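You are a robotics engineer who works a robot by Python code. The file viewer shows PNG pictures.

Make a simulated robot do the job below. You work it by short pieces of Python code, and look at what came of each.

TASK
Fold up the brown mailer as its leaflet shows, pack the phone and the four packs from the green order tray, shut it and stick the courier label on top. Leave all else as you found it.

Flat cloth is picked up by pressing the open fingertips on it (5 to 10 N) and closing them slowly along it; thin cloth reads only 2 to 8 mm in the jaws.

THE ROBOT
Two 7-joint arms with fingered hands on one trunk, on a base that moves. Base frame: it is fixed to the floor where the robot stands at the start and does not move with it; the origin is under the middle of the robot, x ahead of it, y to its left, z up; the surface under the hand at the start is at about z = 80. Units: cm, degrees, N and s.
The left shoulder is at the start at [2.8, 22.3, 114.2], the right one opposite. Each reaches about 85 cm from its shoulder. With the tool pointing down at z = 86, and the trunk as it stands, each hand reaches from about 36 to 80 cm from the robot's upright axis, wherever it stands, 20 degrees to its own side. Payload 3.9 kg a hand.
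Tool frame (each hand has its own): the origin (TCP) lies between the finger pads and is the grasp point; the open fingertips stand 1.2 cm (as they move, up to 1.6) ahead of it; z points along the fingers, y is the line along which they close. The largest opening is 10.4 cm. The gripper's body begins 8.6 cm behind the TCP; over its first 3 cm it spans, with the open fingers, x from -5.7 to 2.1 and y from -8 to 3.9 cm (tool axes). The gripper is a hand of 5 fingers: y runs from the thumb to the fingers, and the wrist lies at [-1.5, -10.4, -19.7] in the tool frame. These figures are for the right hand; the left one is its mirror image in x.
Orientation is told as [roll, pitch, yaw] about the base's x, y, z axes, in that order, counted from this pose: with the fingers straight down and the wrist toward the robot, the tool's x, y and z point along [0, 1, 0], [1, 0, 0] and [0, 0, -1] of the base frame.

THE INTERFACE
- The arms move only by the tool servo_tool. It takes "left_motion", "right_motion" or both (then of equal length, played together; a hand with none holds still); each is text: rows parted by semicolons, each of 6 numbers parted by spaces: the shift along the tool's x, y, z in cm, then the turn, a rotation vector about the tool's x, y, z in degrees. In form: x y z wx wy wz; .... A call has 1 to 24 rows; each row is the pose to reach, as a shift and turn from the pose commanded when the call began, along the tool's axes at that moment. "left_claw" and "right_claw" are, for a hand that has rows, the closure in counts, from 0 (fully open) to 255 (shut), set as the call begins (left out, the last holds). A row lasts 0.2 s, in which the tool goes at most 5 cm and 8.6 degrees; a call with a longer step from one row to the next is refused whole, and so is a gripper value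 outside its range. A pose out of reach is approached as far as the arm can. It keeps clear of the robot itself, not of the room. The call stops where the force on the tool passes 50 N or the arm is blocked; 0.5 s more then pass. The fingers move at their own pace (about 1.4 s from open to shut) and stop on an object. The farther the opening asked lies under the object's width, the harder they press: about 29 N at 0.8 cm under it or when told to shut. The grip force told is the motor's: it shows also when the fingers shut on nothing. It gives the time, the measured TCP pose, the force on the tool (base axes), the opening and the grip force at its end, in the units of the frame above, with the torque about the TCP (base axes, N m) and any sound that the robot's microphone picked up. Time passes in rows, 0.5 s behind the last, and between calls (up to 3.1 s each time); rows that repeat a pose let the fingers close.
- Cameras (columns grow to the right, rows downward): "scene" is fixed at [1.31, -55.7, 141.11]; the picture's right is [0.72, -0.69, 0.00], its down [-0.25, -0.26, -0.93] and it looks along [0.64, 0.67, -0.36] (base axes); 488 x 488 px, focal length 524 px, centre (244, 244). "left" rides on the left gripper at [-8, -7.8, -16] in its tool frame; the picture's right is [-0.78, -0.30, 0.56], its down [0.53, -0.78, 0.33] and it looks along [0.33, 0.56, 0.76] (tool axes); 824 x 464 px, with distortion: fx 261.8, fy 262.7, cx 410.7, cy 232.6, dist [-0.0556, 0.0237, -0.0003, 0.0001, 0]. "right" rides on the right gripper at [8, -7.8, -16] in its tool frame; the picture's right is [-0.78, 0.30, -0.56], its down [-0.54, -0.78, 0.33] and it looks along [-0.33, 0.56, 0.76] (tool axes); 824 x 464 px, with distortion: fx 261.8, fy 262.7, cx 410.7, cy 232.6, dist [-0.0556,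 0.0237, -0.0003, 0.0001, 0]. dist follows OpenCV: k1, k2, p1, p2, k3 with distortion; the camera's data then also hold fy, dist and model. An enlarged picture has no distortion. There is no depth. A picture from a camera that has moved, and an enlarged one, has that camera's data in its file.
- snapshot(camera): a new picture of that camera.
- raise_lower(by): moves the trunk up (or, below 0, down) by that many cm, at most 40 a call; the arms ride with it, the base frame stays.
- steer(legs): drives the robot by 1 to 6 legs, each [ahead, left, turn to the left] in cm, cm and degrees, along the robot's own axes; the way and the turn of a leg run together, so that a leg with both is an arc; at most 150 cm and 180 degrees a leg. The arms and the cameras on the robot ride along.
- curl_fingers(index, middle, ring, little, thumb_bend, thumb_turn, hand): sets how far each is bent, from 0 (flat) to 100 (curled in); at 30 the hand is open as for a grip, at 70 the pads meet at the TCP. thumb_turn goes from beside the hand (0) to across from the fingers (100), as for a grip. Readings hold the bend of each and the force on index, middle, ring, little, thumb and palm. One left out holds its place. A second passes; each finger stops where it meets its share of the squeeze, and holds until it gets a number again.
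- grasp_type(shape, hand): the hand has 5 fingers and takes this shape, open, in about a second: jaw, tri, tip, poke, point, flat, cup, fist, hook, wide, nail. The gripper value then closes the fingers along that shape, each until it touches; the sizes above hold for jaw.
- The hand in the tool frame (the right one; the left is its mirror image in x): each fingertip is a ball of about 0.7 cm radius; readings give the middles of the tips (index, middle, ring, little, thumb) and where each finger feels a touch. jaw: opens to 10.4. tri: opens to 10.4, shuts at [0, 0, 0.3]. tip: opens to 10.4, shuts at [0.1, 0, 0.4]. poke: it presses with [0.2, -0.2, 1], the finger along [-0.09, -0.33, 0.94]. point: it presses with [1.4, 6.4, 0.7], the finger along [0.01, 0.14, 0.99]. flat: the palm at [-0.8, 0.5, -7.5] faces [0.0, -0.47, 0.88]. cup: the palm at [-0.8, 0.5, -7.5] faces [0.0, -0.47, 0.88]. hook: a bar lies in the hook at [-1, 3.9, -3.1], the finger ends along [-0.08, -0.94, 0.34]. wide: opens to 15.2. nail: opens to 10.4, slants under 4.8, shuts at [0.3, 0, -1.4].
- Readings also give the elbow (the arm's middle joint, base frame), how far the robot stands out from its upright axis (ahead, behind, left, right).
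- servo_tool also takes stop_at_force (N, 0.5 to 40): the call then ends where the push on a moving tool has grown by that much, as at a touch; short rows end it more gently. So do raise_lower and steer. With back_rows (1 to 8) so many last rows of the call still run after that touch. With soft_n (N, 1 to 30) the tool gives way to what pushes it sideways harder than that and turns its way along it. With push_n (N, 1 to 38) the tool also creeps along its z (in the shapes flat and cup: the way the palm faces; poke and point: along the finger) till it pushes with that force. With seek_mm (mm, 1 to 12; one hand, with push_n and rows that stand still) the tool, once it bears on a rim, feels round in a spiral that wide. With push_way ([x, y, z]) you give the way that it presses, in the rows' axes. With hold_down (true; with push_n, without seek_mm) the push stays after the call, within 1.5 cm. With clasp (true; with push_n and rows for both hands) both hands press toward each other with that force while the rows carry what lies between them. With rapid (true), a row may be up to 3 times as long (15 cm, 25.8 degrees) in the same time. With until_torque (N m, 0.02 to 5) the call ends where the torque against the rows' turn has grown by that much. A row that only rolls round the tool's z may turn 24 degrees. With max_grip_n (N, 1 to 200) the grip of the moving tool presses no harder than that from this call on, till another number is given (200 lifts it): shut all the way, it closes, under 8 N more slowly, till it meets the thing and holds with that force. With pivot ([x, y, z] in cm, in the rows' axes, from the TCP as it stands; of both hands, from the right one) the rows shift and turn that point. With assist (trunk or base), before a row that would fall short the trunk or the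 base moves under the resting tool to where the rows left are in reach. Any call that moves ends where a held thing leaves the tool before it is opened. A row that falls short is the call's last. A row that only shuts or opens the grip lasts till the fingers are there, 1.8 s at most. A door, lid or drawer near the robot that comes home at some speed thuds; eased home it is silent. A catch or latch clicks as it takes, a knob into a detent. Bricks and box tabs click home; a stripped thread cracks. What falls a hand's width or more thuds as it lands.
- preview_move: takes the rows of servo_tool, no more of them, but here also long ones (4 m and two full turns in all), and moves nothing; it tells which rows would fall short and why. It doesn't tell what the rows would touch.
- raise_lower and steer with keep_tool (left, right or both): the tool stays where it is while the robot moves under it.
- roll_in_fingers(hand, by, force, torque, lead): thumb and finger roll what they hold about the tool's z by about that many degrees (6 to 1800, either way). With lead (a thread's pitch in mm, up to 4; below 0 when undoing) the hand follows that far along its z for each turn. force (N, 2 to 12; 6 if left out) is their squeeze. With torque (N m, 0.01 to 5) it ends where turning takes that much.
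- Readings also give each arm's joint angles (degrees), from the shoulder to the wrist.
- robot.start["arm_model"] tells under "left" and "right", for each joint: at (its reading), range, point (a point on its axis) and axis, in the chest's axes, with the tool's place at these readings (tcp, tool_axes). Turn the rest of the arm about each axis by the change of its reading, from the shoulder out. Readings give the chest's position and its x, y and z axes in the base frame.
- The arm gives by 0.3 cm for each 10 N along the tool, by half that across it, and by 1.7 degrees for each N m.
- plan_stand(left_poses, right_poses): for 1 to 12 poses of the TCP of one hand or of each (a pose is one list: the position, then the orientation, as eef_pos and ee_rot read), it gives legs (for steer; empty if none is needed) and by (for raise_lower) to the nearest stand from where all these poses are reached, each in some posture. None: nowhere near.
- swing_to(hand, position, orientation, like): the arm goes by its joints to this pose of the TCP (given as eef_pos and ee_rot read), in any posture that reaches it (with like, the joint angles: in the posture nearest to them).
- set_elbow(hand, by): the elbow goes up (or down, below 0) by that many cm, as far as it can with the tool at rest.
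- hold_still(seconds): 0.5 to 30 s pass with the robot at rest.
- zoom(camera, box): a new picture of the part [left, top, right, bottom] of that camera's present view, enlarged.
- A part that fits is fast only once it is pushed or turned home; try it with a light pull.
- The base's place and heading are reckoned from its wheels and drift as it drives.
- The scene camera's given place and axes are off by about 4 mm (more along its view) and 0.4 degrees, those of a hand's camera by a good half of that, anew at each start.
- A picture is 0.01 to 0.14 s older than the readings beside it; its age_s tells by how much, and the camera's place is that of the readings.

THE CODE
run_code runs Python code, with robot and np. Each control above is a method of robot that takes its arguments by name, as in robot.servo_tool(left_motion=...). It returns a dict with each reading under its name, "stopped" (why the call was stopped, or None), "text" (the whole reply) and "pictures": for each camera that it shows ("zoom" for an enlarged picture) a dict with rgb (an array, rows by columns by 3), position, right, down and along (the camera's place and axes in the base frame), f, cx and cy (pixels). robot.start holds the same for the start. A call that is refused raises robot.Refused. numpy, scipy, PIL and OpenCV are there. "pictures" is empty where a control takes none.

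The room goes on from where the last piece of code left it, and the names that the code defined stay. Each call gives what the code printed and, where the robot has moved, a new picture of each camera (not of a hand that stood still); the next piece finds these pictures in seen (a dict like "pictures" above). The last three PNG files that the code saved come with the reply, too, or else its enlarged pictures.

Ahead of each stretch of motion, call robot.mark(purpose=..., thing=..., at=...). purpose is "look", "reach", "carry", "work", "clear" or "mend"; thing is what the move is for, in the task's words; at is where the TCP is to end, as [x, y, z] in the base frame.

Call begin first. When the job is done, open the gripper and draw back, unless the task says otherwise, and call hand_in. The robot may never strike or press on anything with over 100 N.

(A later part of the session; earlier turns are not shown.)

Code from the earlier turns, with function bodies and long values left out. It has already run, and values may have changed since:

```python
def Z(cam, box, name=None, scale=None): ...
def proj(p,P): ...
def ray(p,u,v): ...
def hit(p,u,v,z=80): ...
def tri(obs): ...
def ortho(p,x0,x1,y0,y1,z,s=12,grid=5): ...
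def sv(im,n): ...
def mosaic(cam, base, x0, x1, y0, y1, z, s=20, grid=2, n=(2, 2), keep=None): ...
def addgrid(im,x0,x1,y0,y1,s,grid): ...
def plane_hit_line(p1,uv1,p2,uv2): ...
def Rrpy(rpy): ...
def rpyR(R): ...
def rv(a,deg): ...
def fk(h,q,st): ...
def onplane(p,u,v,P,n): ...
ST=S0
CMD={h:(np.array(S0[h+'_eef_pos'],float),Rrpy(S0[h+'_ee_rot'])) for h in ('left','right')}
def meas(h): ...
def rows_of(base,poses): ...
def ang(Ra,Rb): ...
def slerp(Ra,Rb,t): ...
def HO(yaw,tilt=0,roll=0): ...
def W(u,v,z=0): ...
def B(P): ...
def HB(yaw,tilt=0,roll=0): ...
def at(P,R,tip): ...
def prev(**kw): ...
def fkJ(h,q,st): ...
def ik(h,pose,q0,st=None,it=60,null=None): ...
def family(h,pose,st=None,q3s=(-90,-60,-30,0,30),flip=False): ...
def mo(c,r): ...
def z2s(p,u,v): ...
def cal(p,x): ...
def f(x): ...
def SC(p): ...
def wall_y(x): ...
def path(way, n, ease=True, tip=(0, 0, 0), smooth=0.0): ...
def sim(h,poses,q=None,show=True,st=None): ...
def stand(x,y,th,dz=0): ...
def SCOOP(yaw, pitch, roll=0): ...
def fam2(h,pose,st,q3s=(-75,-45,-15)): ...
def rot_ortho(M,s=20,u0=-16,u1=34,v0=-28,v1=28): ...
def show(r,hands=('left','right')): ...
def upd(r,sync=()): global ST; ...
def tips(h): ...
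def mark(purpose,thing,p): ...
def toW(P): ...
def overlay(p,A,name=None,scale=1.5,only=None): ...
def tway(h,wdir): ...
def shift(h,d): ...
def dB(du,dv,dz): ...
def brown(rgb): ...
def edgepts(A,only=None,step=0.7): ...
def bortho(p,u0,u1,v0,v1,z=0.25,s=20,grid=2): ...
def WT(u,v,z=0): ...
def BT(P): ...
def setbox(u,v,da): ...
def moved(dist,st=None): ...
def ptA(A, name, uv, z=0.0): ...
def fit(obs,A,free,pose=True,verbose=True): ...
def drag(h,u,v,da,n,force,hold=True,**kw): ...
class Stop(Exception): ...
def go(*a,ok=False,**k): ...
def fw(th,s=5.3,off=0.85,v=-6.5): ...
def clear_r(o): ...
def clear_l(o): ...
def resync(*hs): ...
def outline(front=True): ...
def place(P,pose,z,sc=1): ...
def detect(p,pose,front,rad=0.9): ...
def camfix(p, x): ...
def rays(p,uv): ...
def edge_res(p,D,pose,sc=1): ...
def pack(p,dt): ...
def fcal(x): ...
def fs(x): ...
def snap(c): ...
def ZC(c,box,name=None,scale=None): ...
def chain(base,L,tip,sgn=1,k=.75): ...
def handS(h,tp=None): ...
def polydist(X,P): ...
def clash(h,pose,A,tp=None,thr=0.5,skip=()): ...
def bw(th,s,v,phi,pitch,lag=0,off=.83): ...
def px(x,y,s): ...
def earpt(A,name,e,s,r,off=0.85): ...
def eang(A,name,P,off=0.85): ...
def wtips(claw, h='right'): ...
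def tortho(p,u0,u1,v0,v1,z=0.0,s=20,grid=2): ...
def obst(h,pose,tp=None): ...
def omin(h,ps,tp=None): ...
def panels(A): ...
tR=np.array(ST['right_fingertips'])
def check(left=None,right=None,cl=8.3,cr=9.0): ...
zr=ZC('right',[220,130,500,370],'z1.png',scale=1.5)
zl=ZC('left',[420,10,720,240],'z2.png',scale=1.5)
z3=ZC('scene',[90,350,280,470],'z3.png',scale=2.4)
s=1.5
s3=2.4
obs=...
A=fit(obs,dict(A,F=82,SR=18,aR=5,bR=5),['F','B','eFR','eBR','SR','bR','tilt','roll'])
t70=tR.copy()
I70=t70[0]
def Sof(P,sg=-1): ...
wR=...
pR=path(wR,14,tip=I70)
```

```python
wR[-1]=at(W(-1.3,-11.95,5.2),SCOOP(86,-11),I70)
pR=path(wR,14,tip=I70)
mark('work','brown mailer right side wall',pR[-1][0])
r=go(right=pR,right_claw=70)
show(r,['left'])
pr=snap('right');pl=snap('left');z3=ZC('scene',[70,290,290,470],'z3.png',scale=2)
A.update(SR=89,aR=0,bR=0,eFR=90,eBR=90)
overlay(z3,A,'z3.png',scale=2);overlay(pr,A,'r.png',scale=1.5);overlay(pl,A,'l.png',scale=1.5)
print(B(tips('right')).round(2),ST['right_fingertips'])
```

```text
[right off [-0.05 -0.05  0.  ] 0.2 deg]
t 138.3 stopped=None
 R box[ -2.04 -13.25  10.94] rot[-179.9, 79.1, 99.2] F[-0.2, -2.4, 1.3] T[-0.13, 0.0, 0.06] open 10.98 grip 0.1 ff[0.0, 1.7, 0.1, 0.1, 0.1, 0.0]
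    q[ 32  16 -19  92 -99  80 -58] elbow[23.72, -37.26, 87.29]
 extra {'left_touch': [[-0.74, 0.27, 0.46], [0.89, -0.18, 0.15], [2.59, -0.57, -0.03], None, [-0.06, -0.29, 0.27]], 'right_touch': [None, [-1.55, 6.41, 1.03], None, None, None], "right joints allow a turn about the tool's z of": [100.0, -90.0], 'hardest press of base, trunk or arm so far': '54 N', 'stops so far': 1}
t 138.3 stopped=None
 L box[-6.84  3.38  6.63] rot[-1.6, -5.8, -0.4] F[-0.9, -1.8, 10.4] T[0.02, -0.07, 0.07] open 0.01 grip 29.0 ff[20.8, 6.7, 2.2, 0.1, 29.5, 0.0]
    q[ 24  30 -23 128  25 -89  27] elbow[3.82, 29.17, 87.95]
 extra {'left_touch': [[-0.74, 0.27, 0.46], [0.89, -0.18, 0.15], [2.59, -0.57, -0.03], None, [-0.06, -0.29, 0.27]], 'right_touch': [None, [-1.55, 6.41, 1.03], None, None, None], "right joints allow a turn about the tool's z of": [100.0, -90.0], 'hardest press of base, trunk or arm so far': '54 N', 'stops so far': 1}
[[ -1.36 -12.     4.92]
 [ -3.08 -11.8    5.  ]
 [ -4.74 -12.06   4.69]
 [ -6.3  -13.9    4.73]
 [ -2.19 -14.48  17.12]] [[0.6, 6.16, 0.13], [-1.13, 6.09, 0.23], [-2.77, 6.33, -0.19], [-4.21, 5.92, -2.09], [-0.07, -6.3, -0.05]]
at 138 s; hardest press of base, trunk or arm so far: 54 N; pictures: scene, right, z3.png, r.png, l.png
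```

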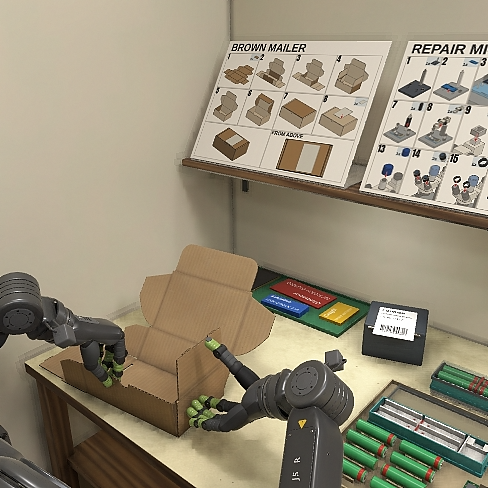

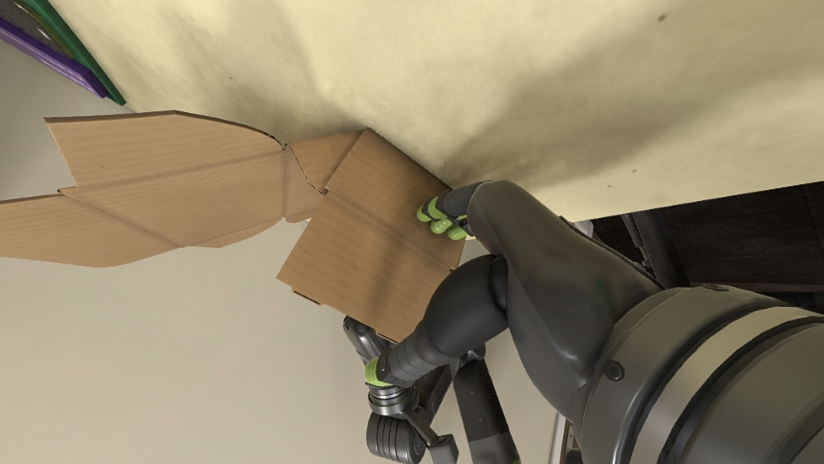

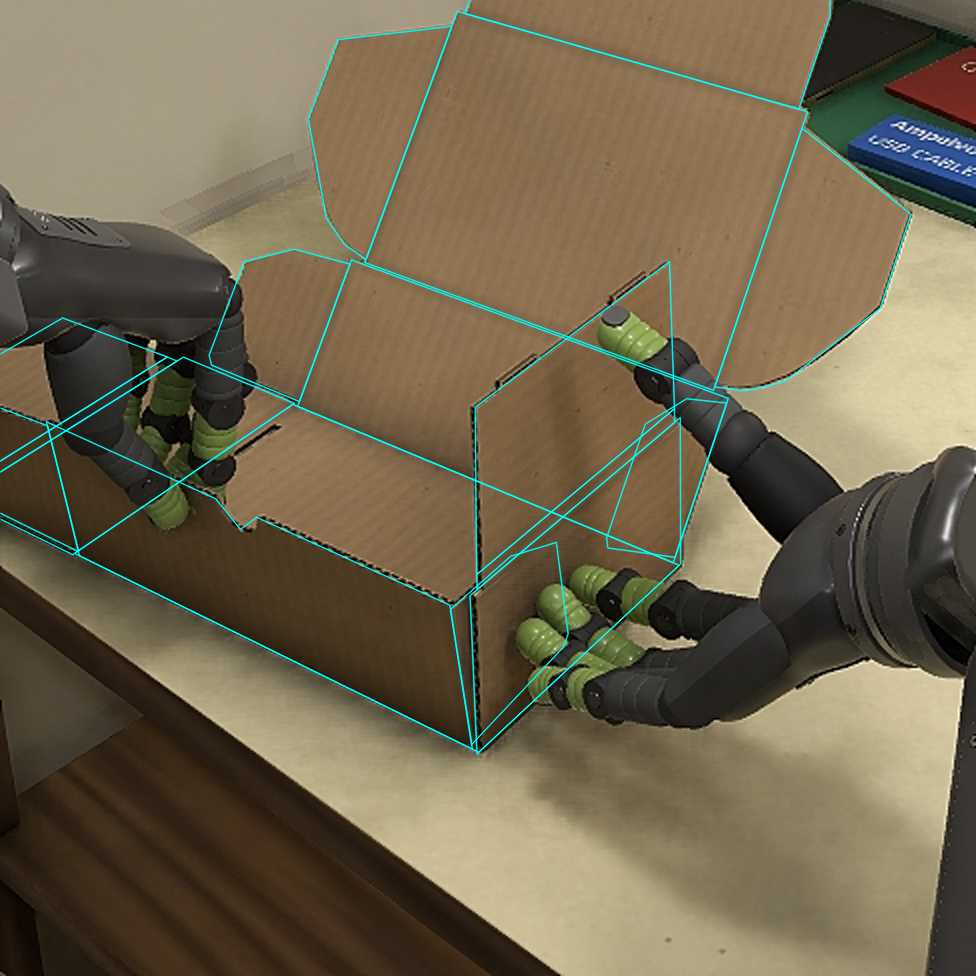

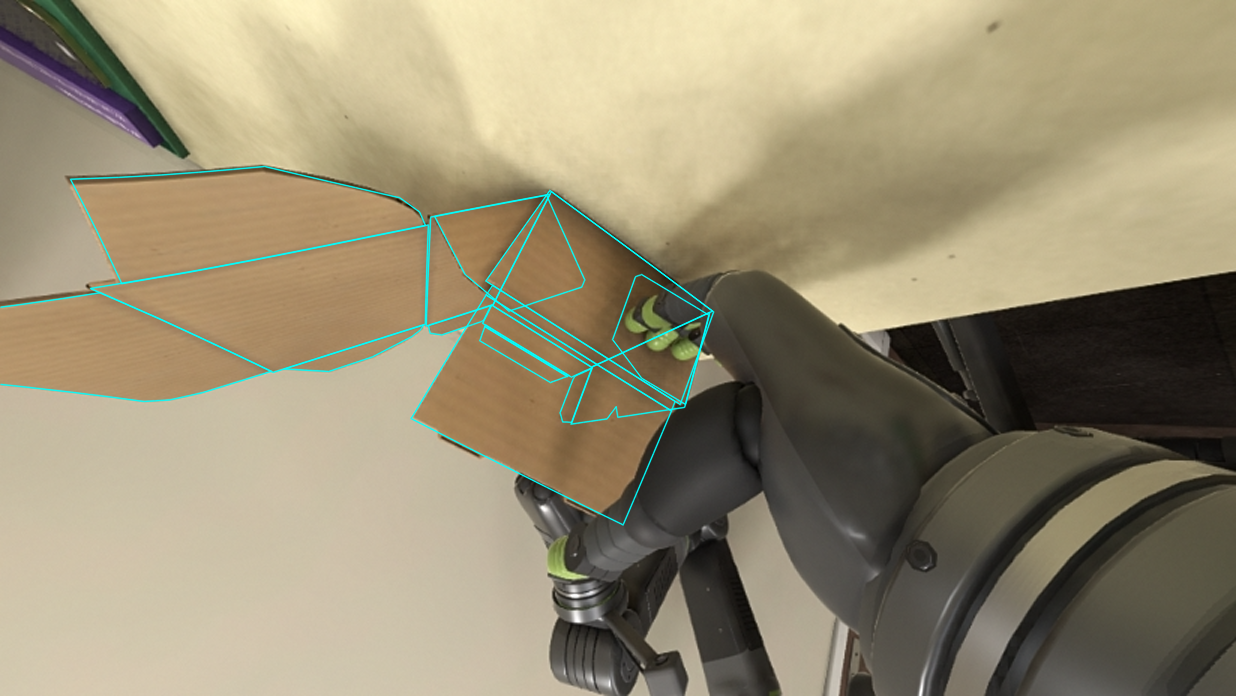

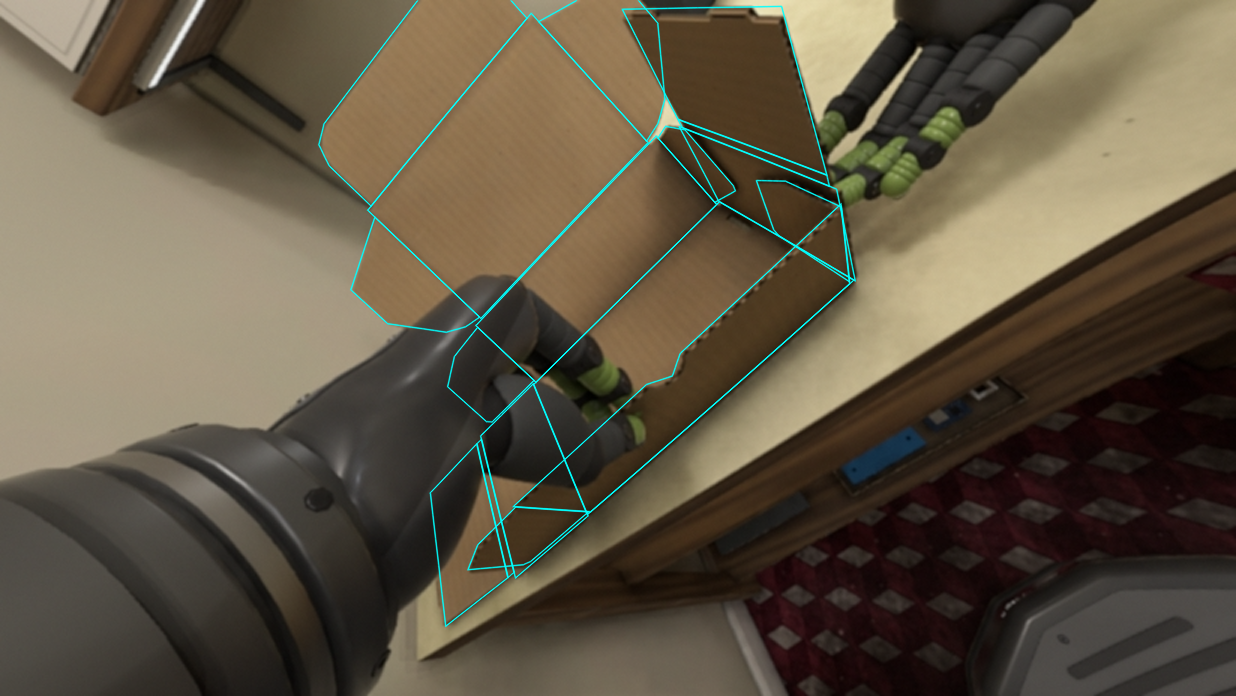

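```python
def inner(phi,r,off=0.88,sg=-1,a=None):
    p=np.radians(phi);a=p/2 if a is None else np.radians(a)
    b=np.array([0,7.35])+0.65*np.array([np.sin(a),np.cos(a)]);x=b+r*np.array([np.sin(p),np.cos(p)])+off*np.array([-np.cos(p),np.sin(p)])
    return np.array([sg*(10.8-x[0]),x[1]])
def foldpose(phi,r,claw,roll,uth,hd=88,zf=None,h='right'):
    # thumb on the inner wall, middle finger on the outer wall
    t=wtips(claw,h);sg=-1 if h=='right' else 1;th=inner(phi,r,sg=sg)
    def f(p):
        R=SCOOP(hd,p,roll) if h=='right' else SCOOPL(hd,p,roll);ps=at(W(uth,*th),R,t[4]);X=B(ps[0]+t[:3]@R.T);return ps,X,(sg*X[:,1]).min()-11.65
    from scipy.optimize import brentq
    try: p=brentq(lambda p:f(p)[2],-25,85)
    except Exception: p=85
    ps,X,_=f(p);return ps,p,X,t
AL=dict(A,B=87,lid=19,F=90)
q=None;prevp=CMD['right']
for ro in (-22,):
  for phi,r_,claw,roll,uth in ((0,5.8,144,0,-2.0),(30,5.3,144,ro*.5,-2.1),(60,4.9,144,ro,-2.3),(100,4.0,170,ro,-1.6),(140,3.3,202,ro,-0.7),(165,3.0,222,ro,-0.3),(180,2.9,235,ro,0)):
    ps,p,X,t=foldpose(phi,r_,claw,roll,uth)
    oo=sim('right',path([prevp,ps],None),q=q,show=False);q=oo[-1][0];prevp=ps
    print(phi,'pitch %.0f'%p,'tcp',B(ps[0]).round(1),'fing',X.round(1).tolist(),'cam',B(ps[0]+ps[1]@[8.3,-8.3,-17]).round(1),'wrist',B(ps[0]+ps[1]@[-1.5,-10.4,-19.7]).round(1))
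    print('    ',q.round(),'err %.1f clear %.1f'%(oo[-1][1],clear_r(oo)),clash('right',ps,dict(AL,SR=90,aR=phi/2,bR=phi/2),t,thr=0.3,skip=('eFR','eBR')))
```

```text
0 pitch 1 tcp [ -1.9 -12.    9.7] fing [[-1.3, -11.7, 5.5], [-3.0, -11.7, 5.6], [-4.7, -12.1, 5.6]] cam [  5.8 -29.1  18.3] wrist [ -4.1 -31.5  20.4]
     [  38.   17.  -26.   92. -106.   85.  -52.] err 0.0 clear 16.9 SR/index 0.0 SR/middle -0.0 IR/thumb -0.1
30 pitch 22 tcp [ -1.4 -10.6   9.3] fing [[-0.0, -11.7, 5.5], [-1.7, -11.6, 5.3], [-3.4, -12.1, 5.1]] cam [  3.7 -23.4  24.7] wrist [ -6.6 -24.8  25.7]
     [  46.   16.  -38.   98. -125.   90.  -41.] err 0.0 clear 17.1 SR/index 0.1 SR/middle -0.0 IR/thumb -0.0
60 pitch 38 tcp [-1.2 -9.5  8.3] fing [[0.7, -11.8, 5.3], [-1.0, -11.7, 4.7], [-2.6, -12.0, 4.3]] cam [ -0.1 -17.7  27.2] wrist [-10.5 -18.2  26.6]
     [  51.   14.  -50.  103. -143.   96.  -32.] err 0.0 clear 18.5 SR/index 0.1 SR/middle -0.0 IR/thumb 0.0
100 pitch 57 tcp [-1.  -9.2  6.5] fing [[0.3, -11.8, 4.7], [-1.3, -11.6, 4.1], [-3.0, -11.9, 3.8]] cam [ -0.5 -11.6  27. ] wrist [-10.8 -11.   26.5]
     [  57.    6.  -59.   95. -152.  109.  -26.] err 0.0 clear 21.4 SR/index 0.1 SR/middle -0.0 SR/ring 0.3 IR/thumb 0.0
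140 pitch 67 tcp [-0.5 -9.7  5. ] fing [[0.5, -11.8, 4.0], [-1.1, -11.6, 3.4], [-2.8, -11.8, 3.2]] cam [ 0.2 -8.6 25.6] wrist [-10.1  -7.4  25. ]
     [  60.    1.  -64.   87. -155.  115.  -25.] err 0.0 clear 26.5 tuck/cam -0.6 SR/index 0.1 SR/middle -0.0 SR/ring 0.2 IR/thumb 0.0
165 pitch 66 tcp [ -0.2 -10.3   4.4] fing [[0.8, -11.7, 3.6], [-0.8, -11.7, 3.0], [-2.5, -11.9, 2.7]] cam [ 0.5 -9.5 25. ] wrist [-9.8 -8.3 24.4]
     [  59.    3.  -64.   88. -155.  113.  -25.] err 0.0 clear 27.6 tuck/cam -0.8 SR/index 0.1 SR/middle -0.0 SR/ring 0.2 IR/thumb -0.0
180 pitch 65 tcp [  0.1 -10.7   4.2] fing [[1.0, -11.7, 3.5], [-0.6, -11.6, 2.9], [-2.3, -11.9, 2.6]] cam [  0.7 -10.3  24.8] wrist [-9.6 -9.2 24.2]
     [  58.    4.  -63.   88. -155.  111.  -26.] err 0.0 clear 26.9 tuck/cam -0.5 SR/index 0.1 SR/middle -0.0 SR/ring 0.2 rR/thumbM -0.1 IR/thumbM -0.1 IR/thumb -0.0
at 138 s; hardest press of base, trunk or arm so far: 54 N; pictures: none, as the robot has not moved
```

```python
ro=-27
K=[foldpose(phi,r_,144,roll,uth,hd=86)[0] for phi,r_,roll,uth in ((0,5.8,-2,-2.2),(15,5.5,ro*.25,-2.3),(30,5.3,ro*.5,-2.4),(45,5.1,ro*.75,-2.5),(60,4.9,ro,-2.6))]
pre=(K[0][0]+W(0,-0.6,0.2)-W(0,0,0),slerp(CMD['right'][1],K[0][1],0.4))
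pR=path([CMD['right'],pre],3,ease=False)+path([pre]+K,13,ease=False)
ax=W(0,1,0)-W(0,0,0);Hh=W(-6.45,3.4,0.2);Rf=rv(ax,5.5)
LH2=(Hh+Rf@(CMD['left'][0]-Hh),Rf@CMD['left'][1]);print(B(CMD['left'][0]),B(LH2[0]))
pL=path([CMD['left'],LH2],4);pL+=[pL[-1]]*(len(pR)-4)
check(left=pL,right=pR)
mark('work','brown mailer right inner wall',pR[-1][0])
r=go(left=pL,right=pR,right_claw=144,ok=True)
pr=snap('right');pl=snap('left');z3=ZC('scene',[70,290,290,470],'z3.png',scale=2)
A.update(SR=90,aR=30,bR=30,F=89.5)
overlay(z3,A,'z3.png',scale=2);overlay(pr,A,'r.png',scale=1.5);zl=ZC('left',[420,10,720,240],'z2.png',scale=1.5)
print(B(tips('right')).round(2),ST['right_fingertips'])
```

```text
[-6.95104331  3.49348878  6.        ] [-6.39283124  3.49348878  6.02132082]
  check left err 0.02 clear 10.9 q [ 28  29 -23 123  30 -93  26] elbow [ 6. 29. 88.]
  check right err 0.01 clear 16.8 q [  48   14  -50  106 -150   94  -31] elbow [ 30. -34.  92.]
  [left off [ 0.21 -0.09  0.5 ] 1.0 deg]
  [right off [ 0.23 -0.04 -0.01] 0.5 deg]
t 141.9 stopped=None
 L box[-6.21  3.36  6.52] rot[-2.8, -0.7, 0.0] F[0.6, -0.8, 10.0] T[0.0, -0.02, 0.06] open 0.01 grip 29.1 ff[21.9, 6.3, 1.9, 0.0, 29.8, 0.1]
    q[ 28  29 -23 124  29 -94  27] elbow[5.95, 29.22, 88.37]
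 R box[-1.1  -9.59  8.37] rot[39.9, 45.4, -50.6] F[-0.9, 0.2, 1.9] T[0.09, 0.03, 0.02] open 6.50 grip 0.1 ff[0.1, 0.0, 0.1, 0.0, 2.1, 0.0]
    q[  48   15  -51  107 -149   94  -30] elbow[29.81, -33.66, 92.48]
 extra {'left_touch': [[-0.68, 0.12, 0.5], [0.91, -0.2, 0.18], [2.59, -0.68, -0.01], None, [0.04, -0.31, 0.25]], 'right_touch': [None, None, None, None, [-0.58, -4.38, 1.11]], "left joints allow a turn about the tool's z of": [220.0, -40.0], "right joints allow a turn about the tool's z of": [160.0, -30.0], 'hardest press of base, trunk or arm so far': '54 N', 'stops so far': 1}
[[  0.83 -11.83   5.51]
 [ -0.65 -11.71   4.81]
 [ -2.24 -11.95   4.21]
 [ -4.06 -12.62   4.25]
 [ -2.26  -6.79  11.15]] [[0.58, 4.05, 0.44], [-1.06, 4.01, 0.42], [-2.73, 4.09, 0.03], [-4.29, 3.91, -1.11], [0.03, -4.1, 0.29]]
at 142 s; hardest press of base, trunk or arm so far: 54 N; pictures: scene, right, left, z3.png, r.png, z2.png
```

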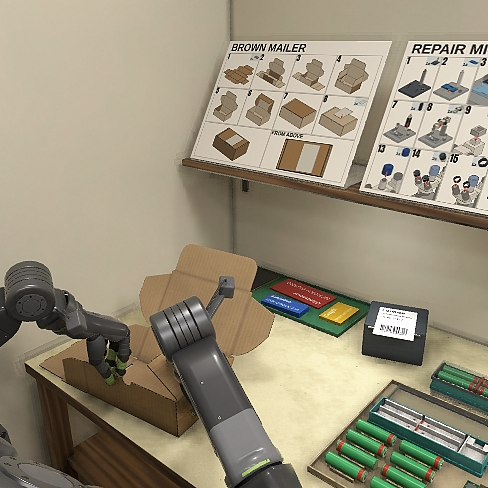

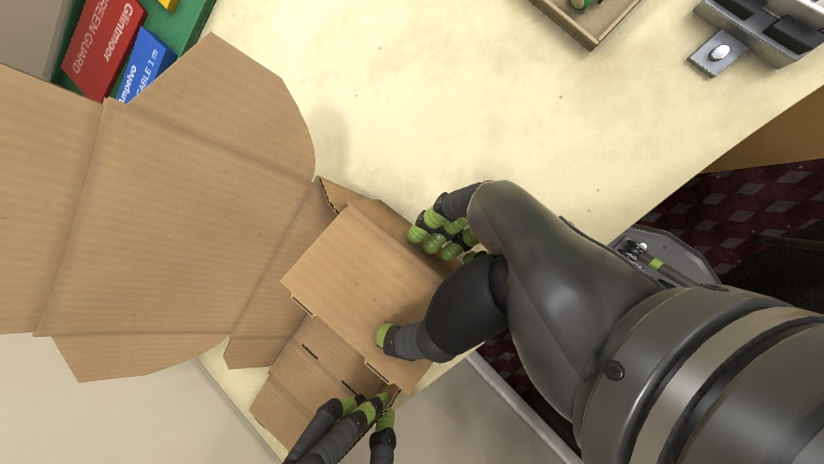

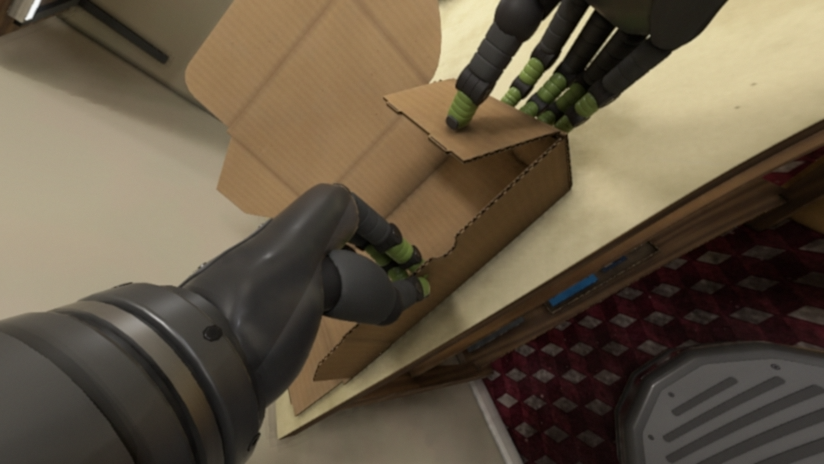

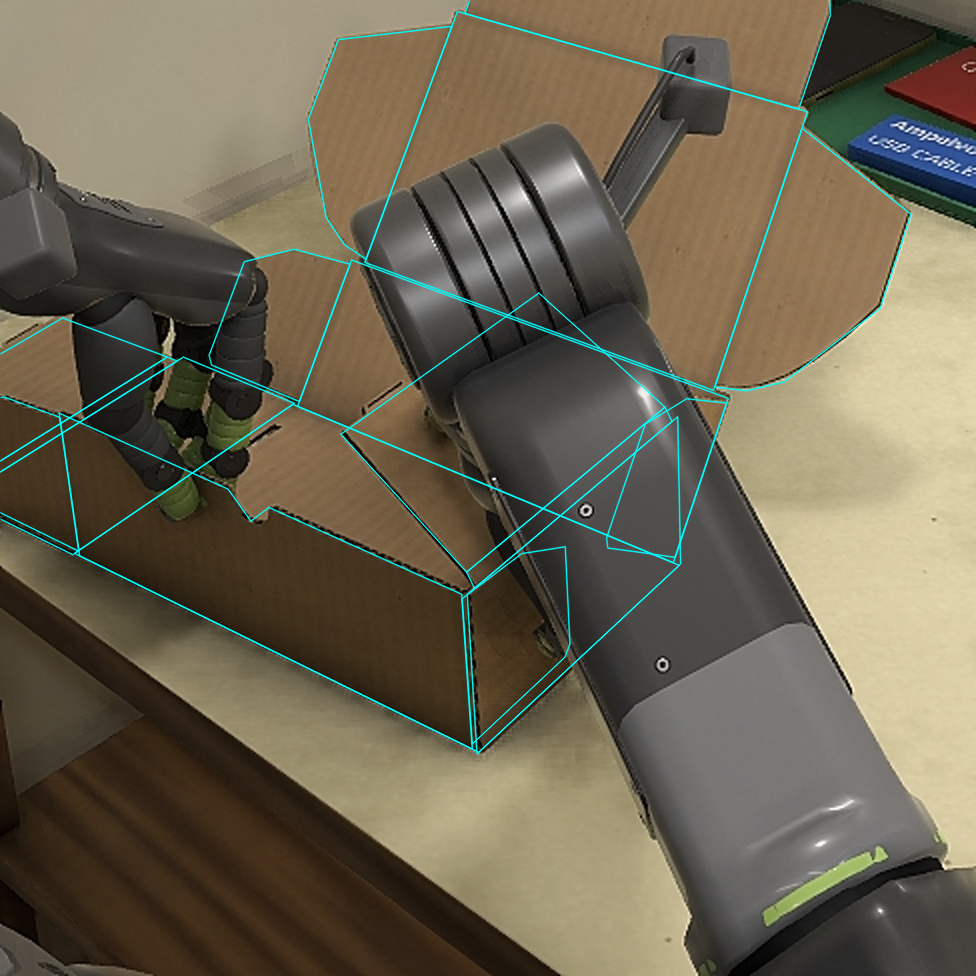

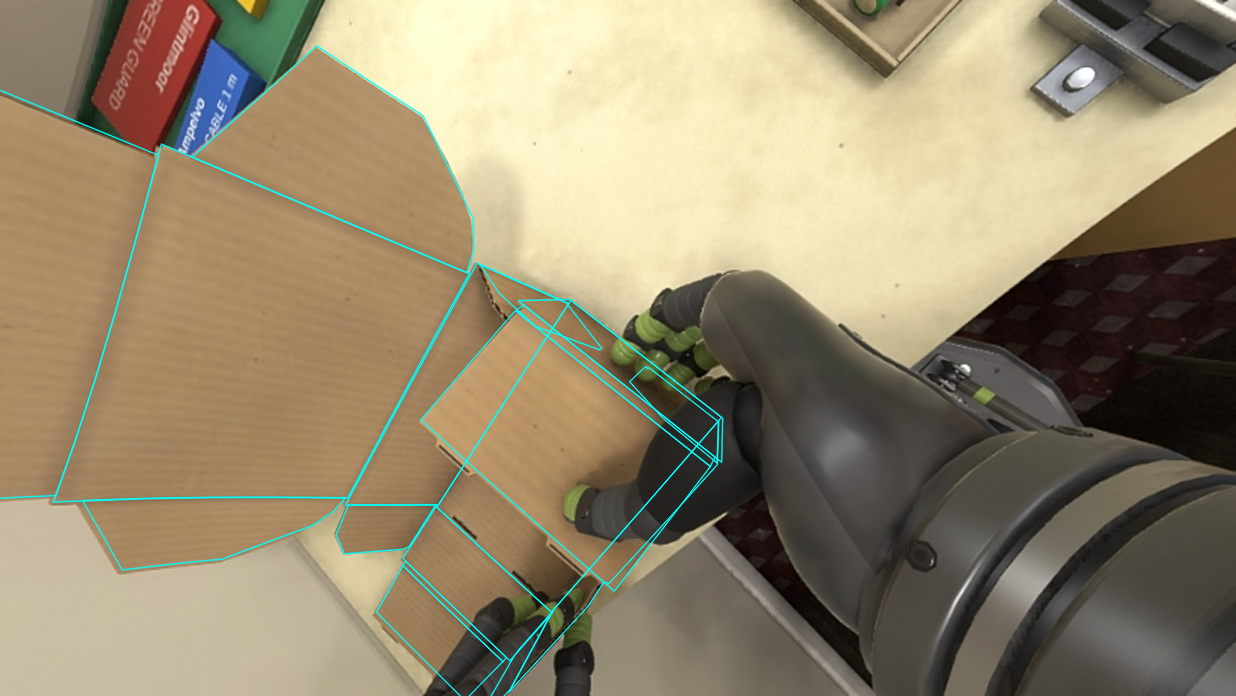

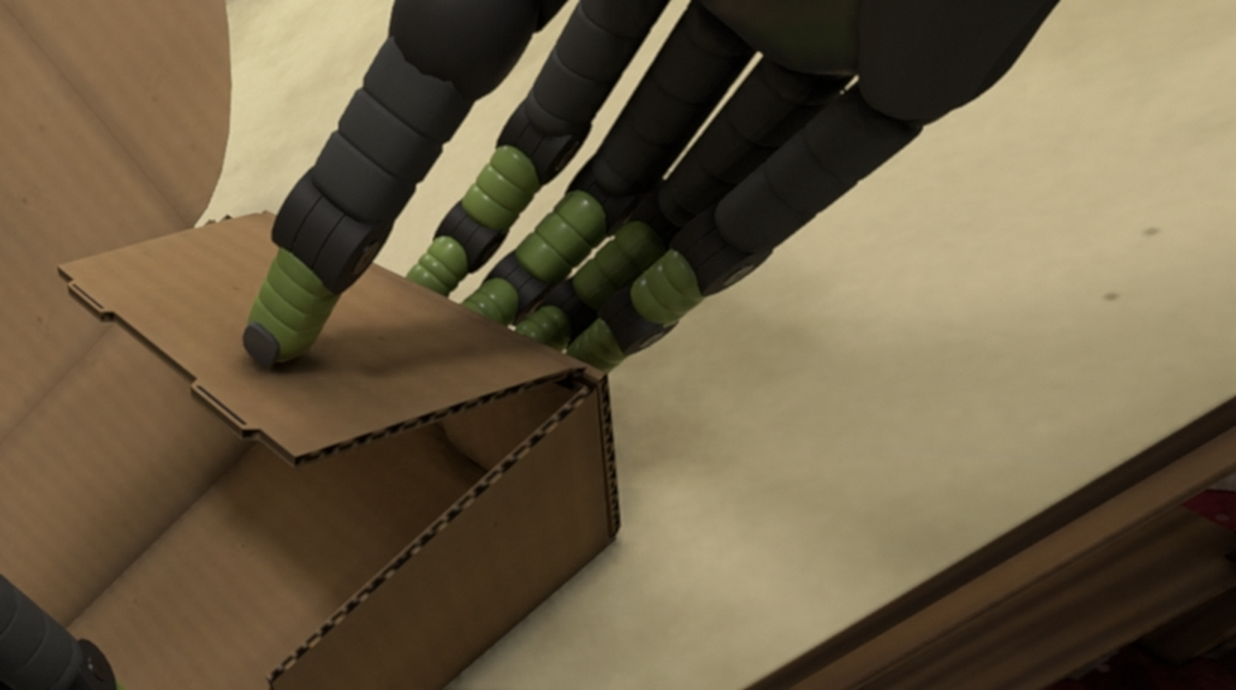

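```python
tL=wtips(150,'left');ML=tL[1]
print(panels(A)['tuck'].round(1))
R0_=CMD['left'][1];RL=HB(-2,0)
wL=[CMD['left'],(CMD['left'][0]+[0,0,4.5],R0_),at(W(6,3.2,19),slerp(R0_,RL,.6),ML),at(W(19.0,3.0,23.8),RL,ML),at(W(23.2,3.0,23.0),RL,ML),at(W(23.4,3.0,19.8),RL,ML)]
pL=[(CMD['left'][0]+[0,0,0.4],R0_)]+path([(CMD['left'][0]+[0,0,0.4],R0_)]+wL[1:],15,tip=ML,smooth=0.35)
for p in pL: print(B(p[0]+p[1]@ML).round(1),clash('left',p,A,tL,thr=0.8),obst('left',p,tL))
check(left=pL)
def lidA(Bv,lid): return dict(A,B=Bv,lid=lid)
for Bv,lid in ((60,0),(66,0),(72,5),(78,11),(84,16),(88,20)):
    print(Bv,lid,ptA(lidA(Bv,lid),'tuck',(32.3,0)).round(1),ptA(lidA(Bv,lid),'tuck',(30.9,0),z=-0.85).round(1))
```

```text
[[18.1 -9.3 15.8]
 [20.7 -9.3 19.2]
 [21.6 -8.6 20.4]
 [21.9 -7.1 20.9]
 [21.9  7.1 20.9]
 [21.6  8.6 20.4]
 [20.7  9.2 19.2]
 [18.1  9.2 15.8]]
[-2.4  3.6  5.9]  ('table', 5.2)
[-2.4  3.6  7.4]  ('table', 6.7)
[-2.3  3.6  9.3]  ('table', 8.6)
[-1.3  3.6 11.2]  ('table', 9.0)
[ 0.5  3.5 13.1]  ('table', 9.0)
[ 2.4  3.4 15.2]  ('table', 14.5)
[ 4.5  3.3 17.4]  ('table', 16.7)
[ 6.9  3.2 19.3]  ('table', 18.5)
[ 9.8  3.1 20.4]  ('table', 19.7)
[12.7  3.1 21.5]  ('wall', 20.7)
[15.5  3.1 22.5]  ('wall', 20.7)
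[18.2  3.  23.4]  ('wall', 20.7)
[20.7  3.  23.5]  ('wall', 20.5)
[22.6  3.  22.7]  ('wall', 20.2)
[23.3  3.  21.3] tuck/index 0.7 tuck/middle 0.6 ('wall', 20.1)
[23.4  3.  19.8]  ('table', 19.1)
  check left err 0.01 clear 11.3 q [ 78   8 -31  53  25 -83  17] elbow [ 26.  22. 107.]
60 0 [19.4 -0.  22.6] [19.5 -0.  20.9]
66 0 [17.  -0.  23.8] [17.2 -0.  22.2]
72 5 [12.9 -0.  25.2] [13.4 -0.  23.6]
78 11 [ 8.3 -0.  25.9] [ 9.1 -0.  24.5]
84 16 [ 4.  -0.  25.7] [ 5.1 -0.  24.5]
88 20 [ 1.  -0.  25.1] [ 2.2 -0.  24.1]
at 142 s; hardest press of base, trunk or arm so far: 54 N; pictures: scene
```

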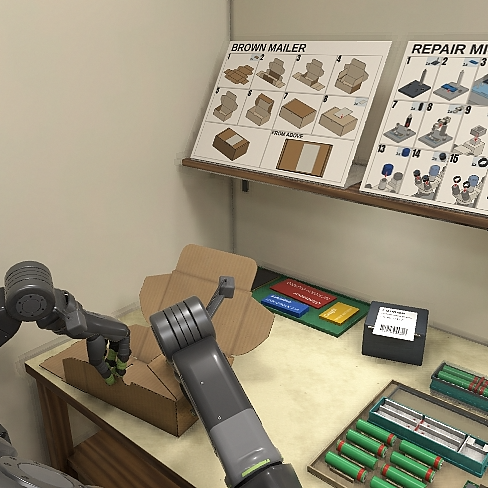

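```python
mark('reach','brown mailer lid',pL[-1][0])
r=go(left=pL,left_claw=150,ok=True);show(r,['right'])
pr=snap('right');pl=snap('left');z3=ZC('scene',[70,220,320,470],'z3.png',scale=2)
overlay(z3,A,'z3.png',scale=2);overlay(pr,A,'r.png',scale=1.5);overlay(pl,A,'l.png',scale=1.5)
print(B(tips('left')).round(2))
```

```text
[left off [0.12 0.09 0.07] 0.3 deg]
t 145.6 stopped=None
 L box[19.67  2.1  20.29] rot[0.1, -0.3, 10.9] F[0.2, -0.8, 0.6] T[0.02, -0.01, -0.01] open 6.44 grip 0.0 ff[0.0, 0.0, 0.0, 0.0, 0.1, 0.0]
    q[ 78   9 -33  55  27 -84  19] elbow[25.72, 22.29, 106.67]
 extra {'right_touch': [None, None, None, None, [-0.57, -4.51, 1.08]], "left joints allow a turn about the tool's z of": [50.0, -50.0], 'hardest press of base, trunk or arm so far': '54 N', 'stops so far': 1}
t 145.6 stopped=None
 R box[-1.12 -9.39  8.23] rot[39.6, 45.4, -50.7] F[-0.6, -0.2, 0.7] T[0.09, 0.07, 0.02] open 6.58 grip 0.0 ff[0.0, 0.1, 0.0, 0.0, 1.6, 0.0]
    q[  48   14  -51  107 -149   94  -30] elbow[29.81, -33.66, 92.48]
 extra {'right_touch': [None, None, None, None, [-0.57, -4.51, 1.08]], "left joints allow a turn about the tool's z of": [50.0, -50.0], 'hardest press of base, trunk or arm so far': '54 N', 'stops so far': 1}
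[[23.49  1.35 19.89]
 [23.58  3.08 19.96]
 [23.66  4.7  20.29]
 [23.97  6.12 21.51]
 [15.86  2.21 19.91]]
at 146 s; hardest press of base, trunk or arm so far: 54 N; pictures: scene, left, z3.png, r.png, l.png
```

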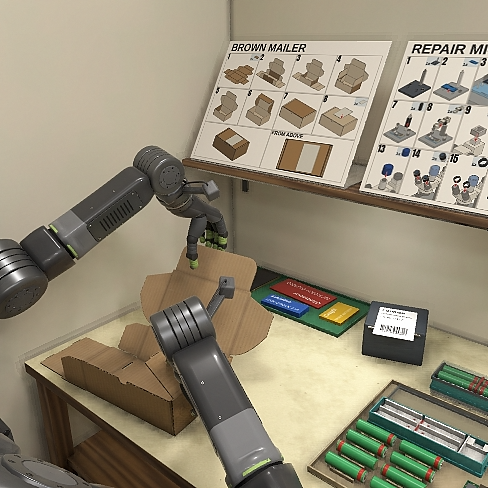

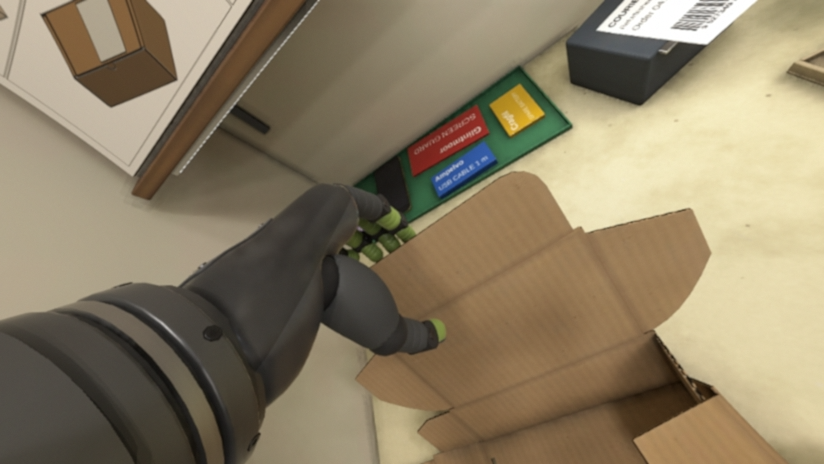

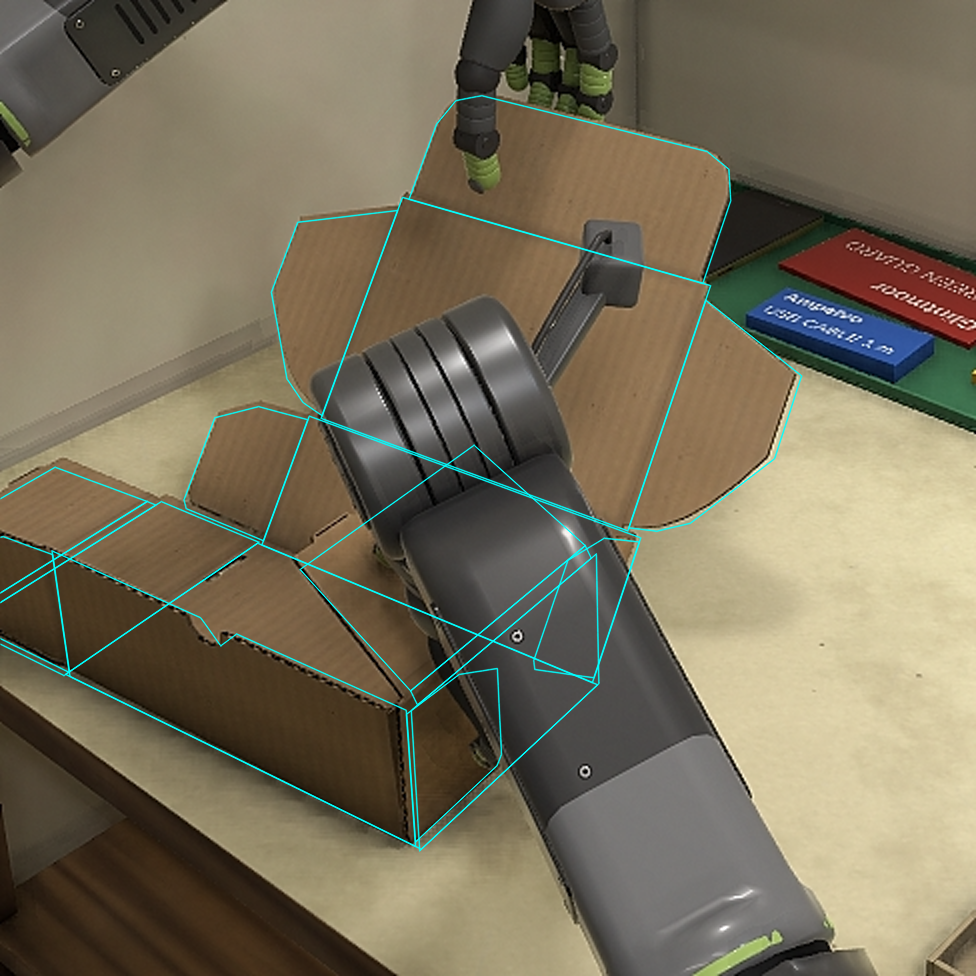

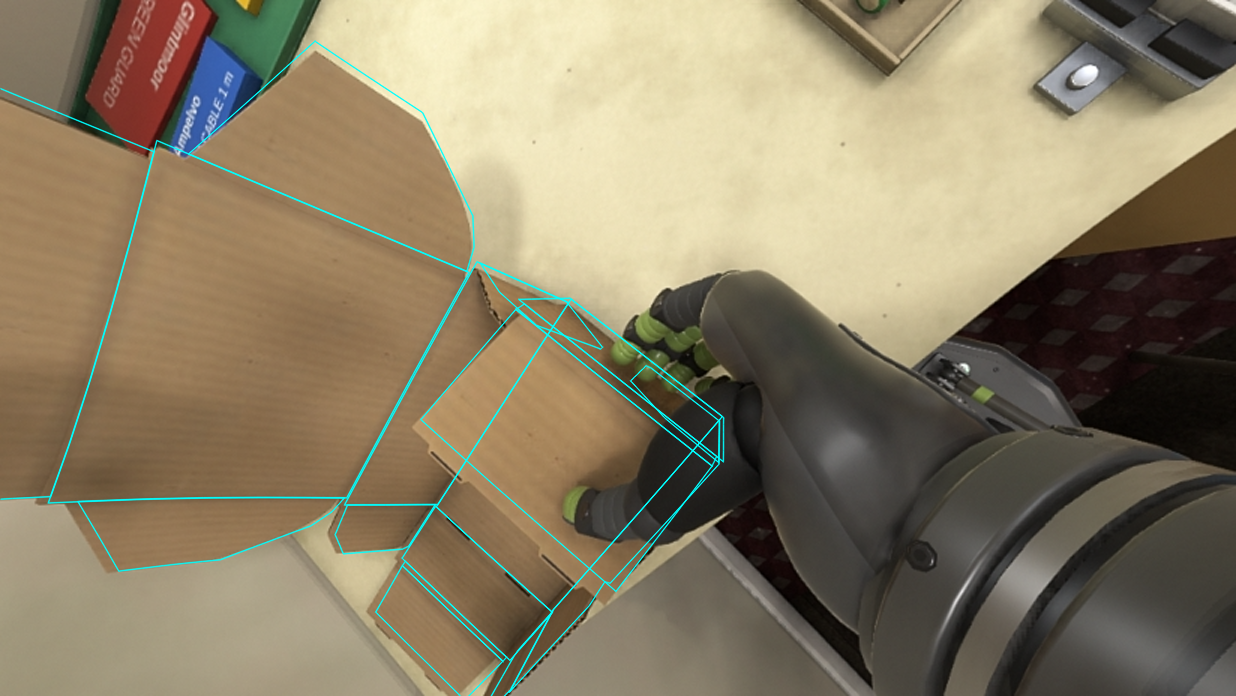

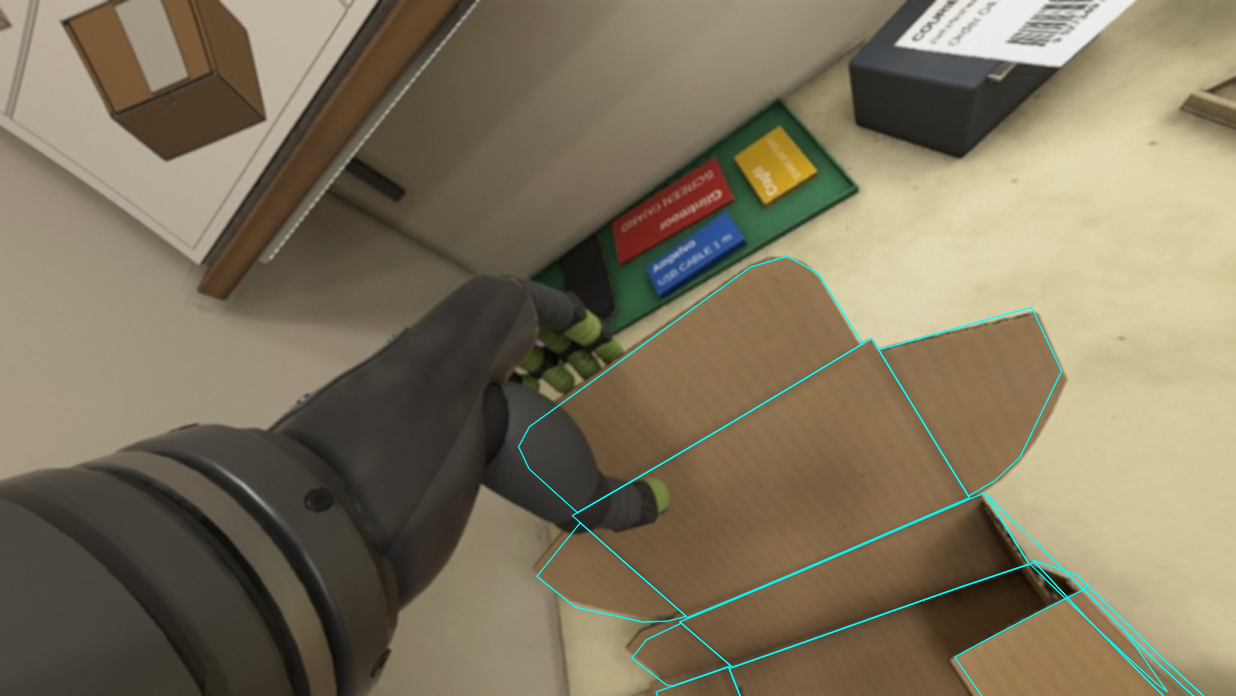

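```python
wL=[CMD['left']]+[at(W(u,3.2,z),RL,ML) for u,z in ((22.0,19.6),(19.4,20.8),(17.1,22.0),(13.3,23.4),(9.1,24.2),(5.1,24.2),(3.2,23.9))]
pL=path(wL,13,tip=ML)
check(left=pL)
mark('work','brown mailer back wall and lid',pL[-1][0])
r=go(left=pL,ok=True);show(r,['right'])
pr=snap('right');pl=snap('left');z3=ZC('scene',[50,190,330,470],'z3.png',scale=2)
A.update(B=86,lid=18)
overlay(z3,A,'z3.png',scale=2);overlay(pr,A,'r.png',scale=1.5);overlay(pl,A,'l.png',scale=1.5)
```

```text
check left err 0.00 clear 11.4 q [  67   26  -34  111   40 -115   43] elbow [ 20.  30. 102.]
  [left off [-0.01 -0.01 -0.13] 0.3 deg]
t 149.5 stopped=None
 L box[-0.68  2.24 24.19] rot[0.1, -0.3, 11.0] F[0.1, -0.1, 0.4] T[0.0, 0.0, 0.0] open 6.34 grip 0.1 ff[0.6, 0.0, 0.0, 0.0, 0.0, 0.0]
    q[  71   30  -40  112   45 -111   48] elbow[19.19, 32.22, 104.25]
 extra {'left_touch': [[-0.67, 3.17, 0.55], None, None, None, None], 'right_touch': [None, None, None, None, [-0.59, -4.29, 1.11]], "left joints allow a turn about the tool's z of": [200.0, -140.0], 'hardest press of base, trunk or arm so far': '54 N', 'stops so far': 1}
t 149.5 stopped=None
 R box[-1.03 -9.35  8.39] rot[39.8, 45.0, -50.6] F[-0.5, -0.2, 0.5] T[0.02, -0.03, 0.0] open 6.46 grip 0.1 ff[0.1, 0.0, 0.0, 0.0, 1.0, 0.0]
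    q[  48   14  -51  107 -149   94  -30] elbow[29.73, -33.74, 92.31]
 extra {'left_touch': [[-0.67, 3.17, 0.55], None, None, None, None], 'right_touch': [None, None, None, None, [-0.59, -4.29, 1.11]], "left joints allow a turn about the tool's z of": [200.0, -140.0], 'hardest press of base, trunk or arm so far': '54 N', 'stops so far': 1}
at 150 s; hardest press of base, trunk or arm so far: 54 N; pictures: scene, left, z3.png, r.png, l.png
```

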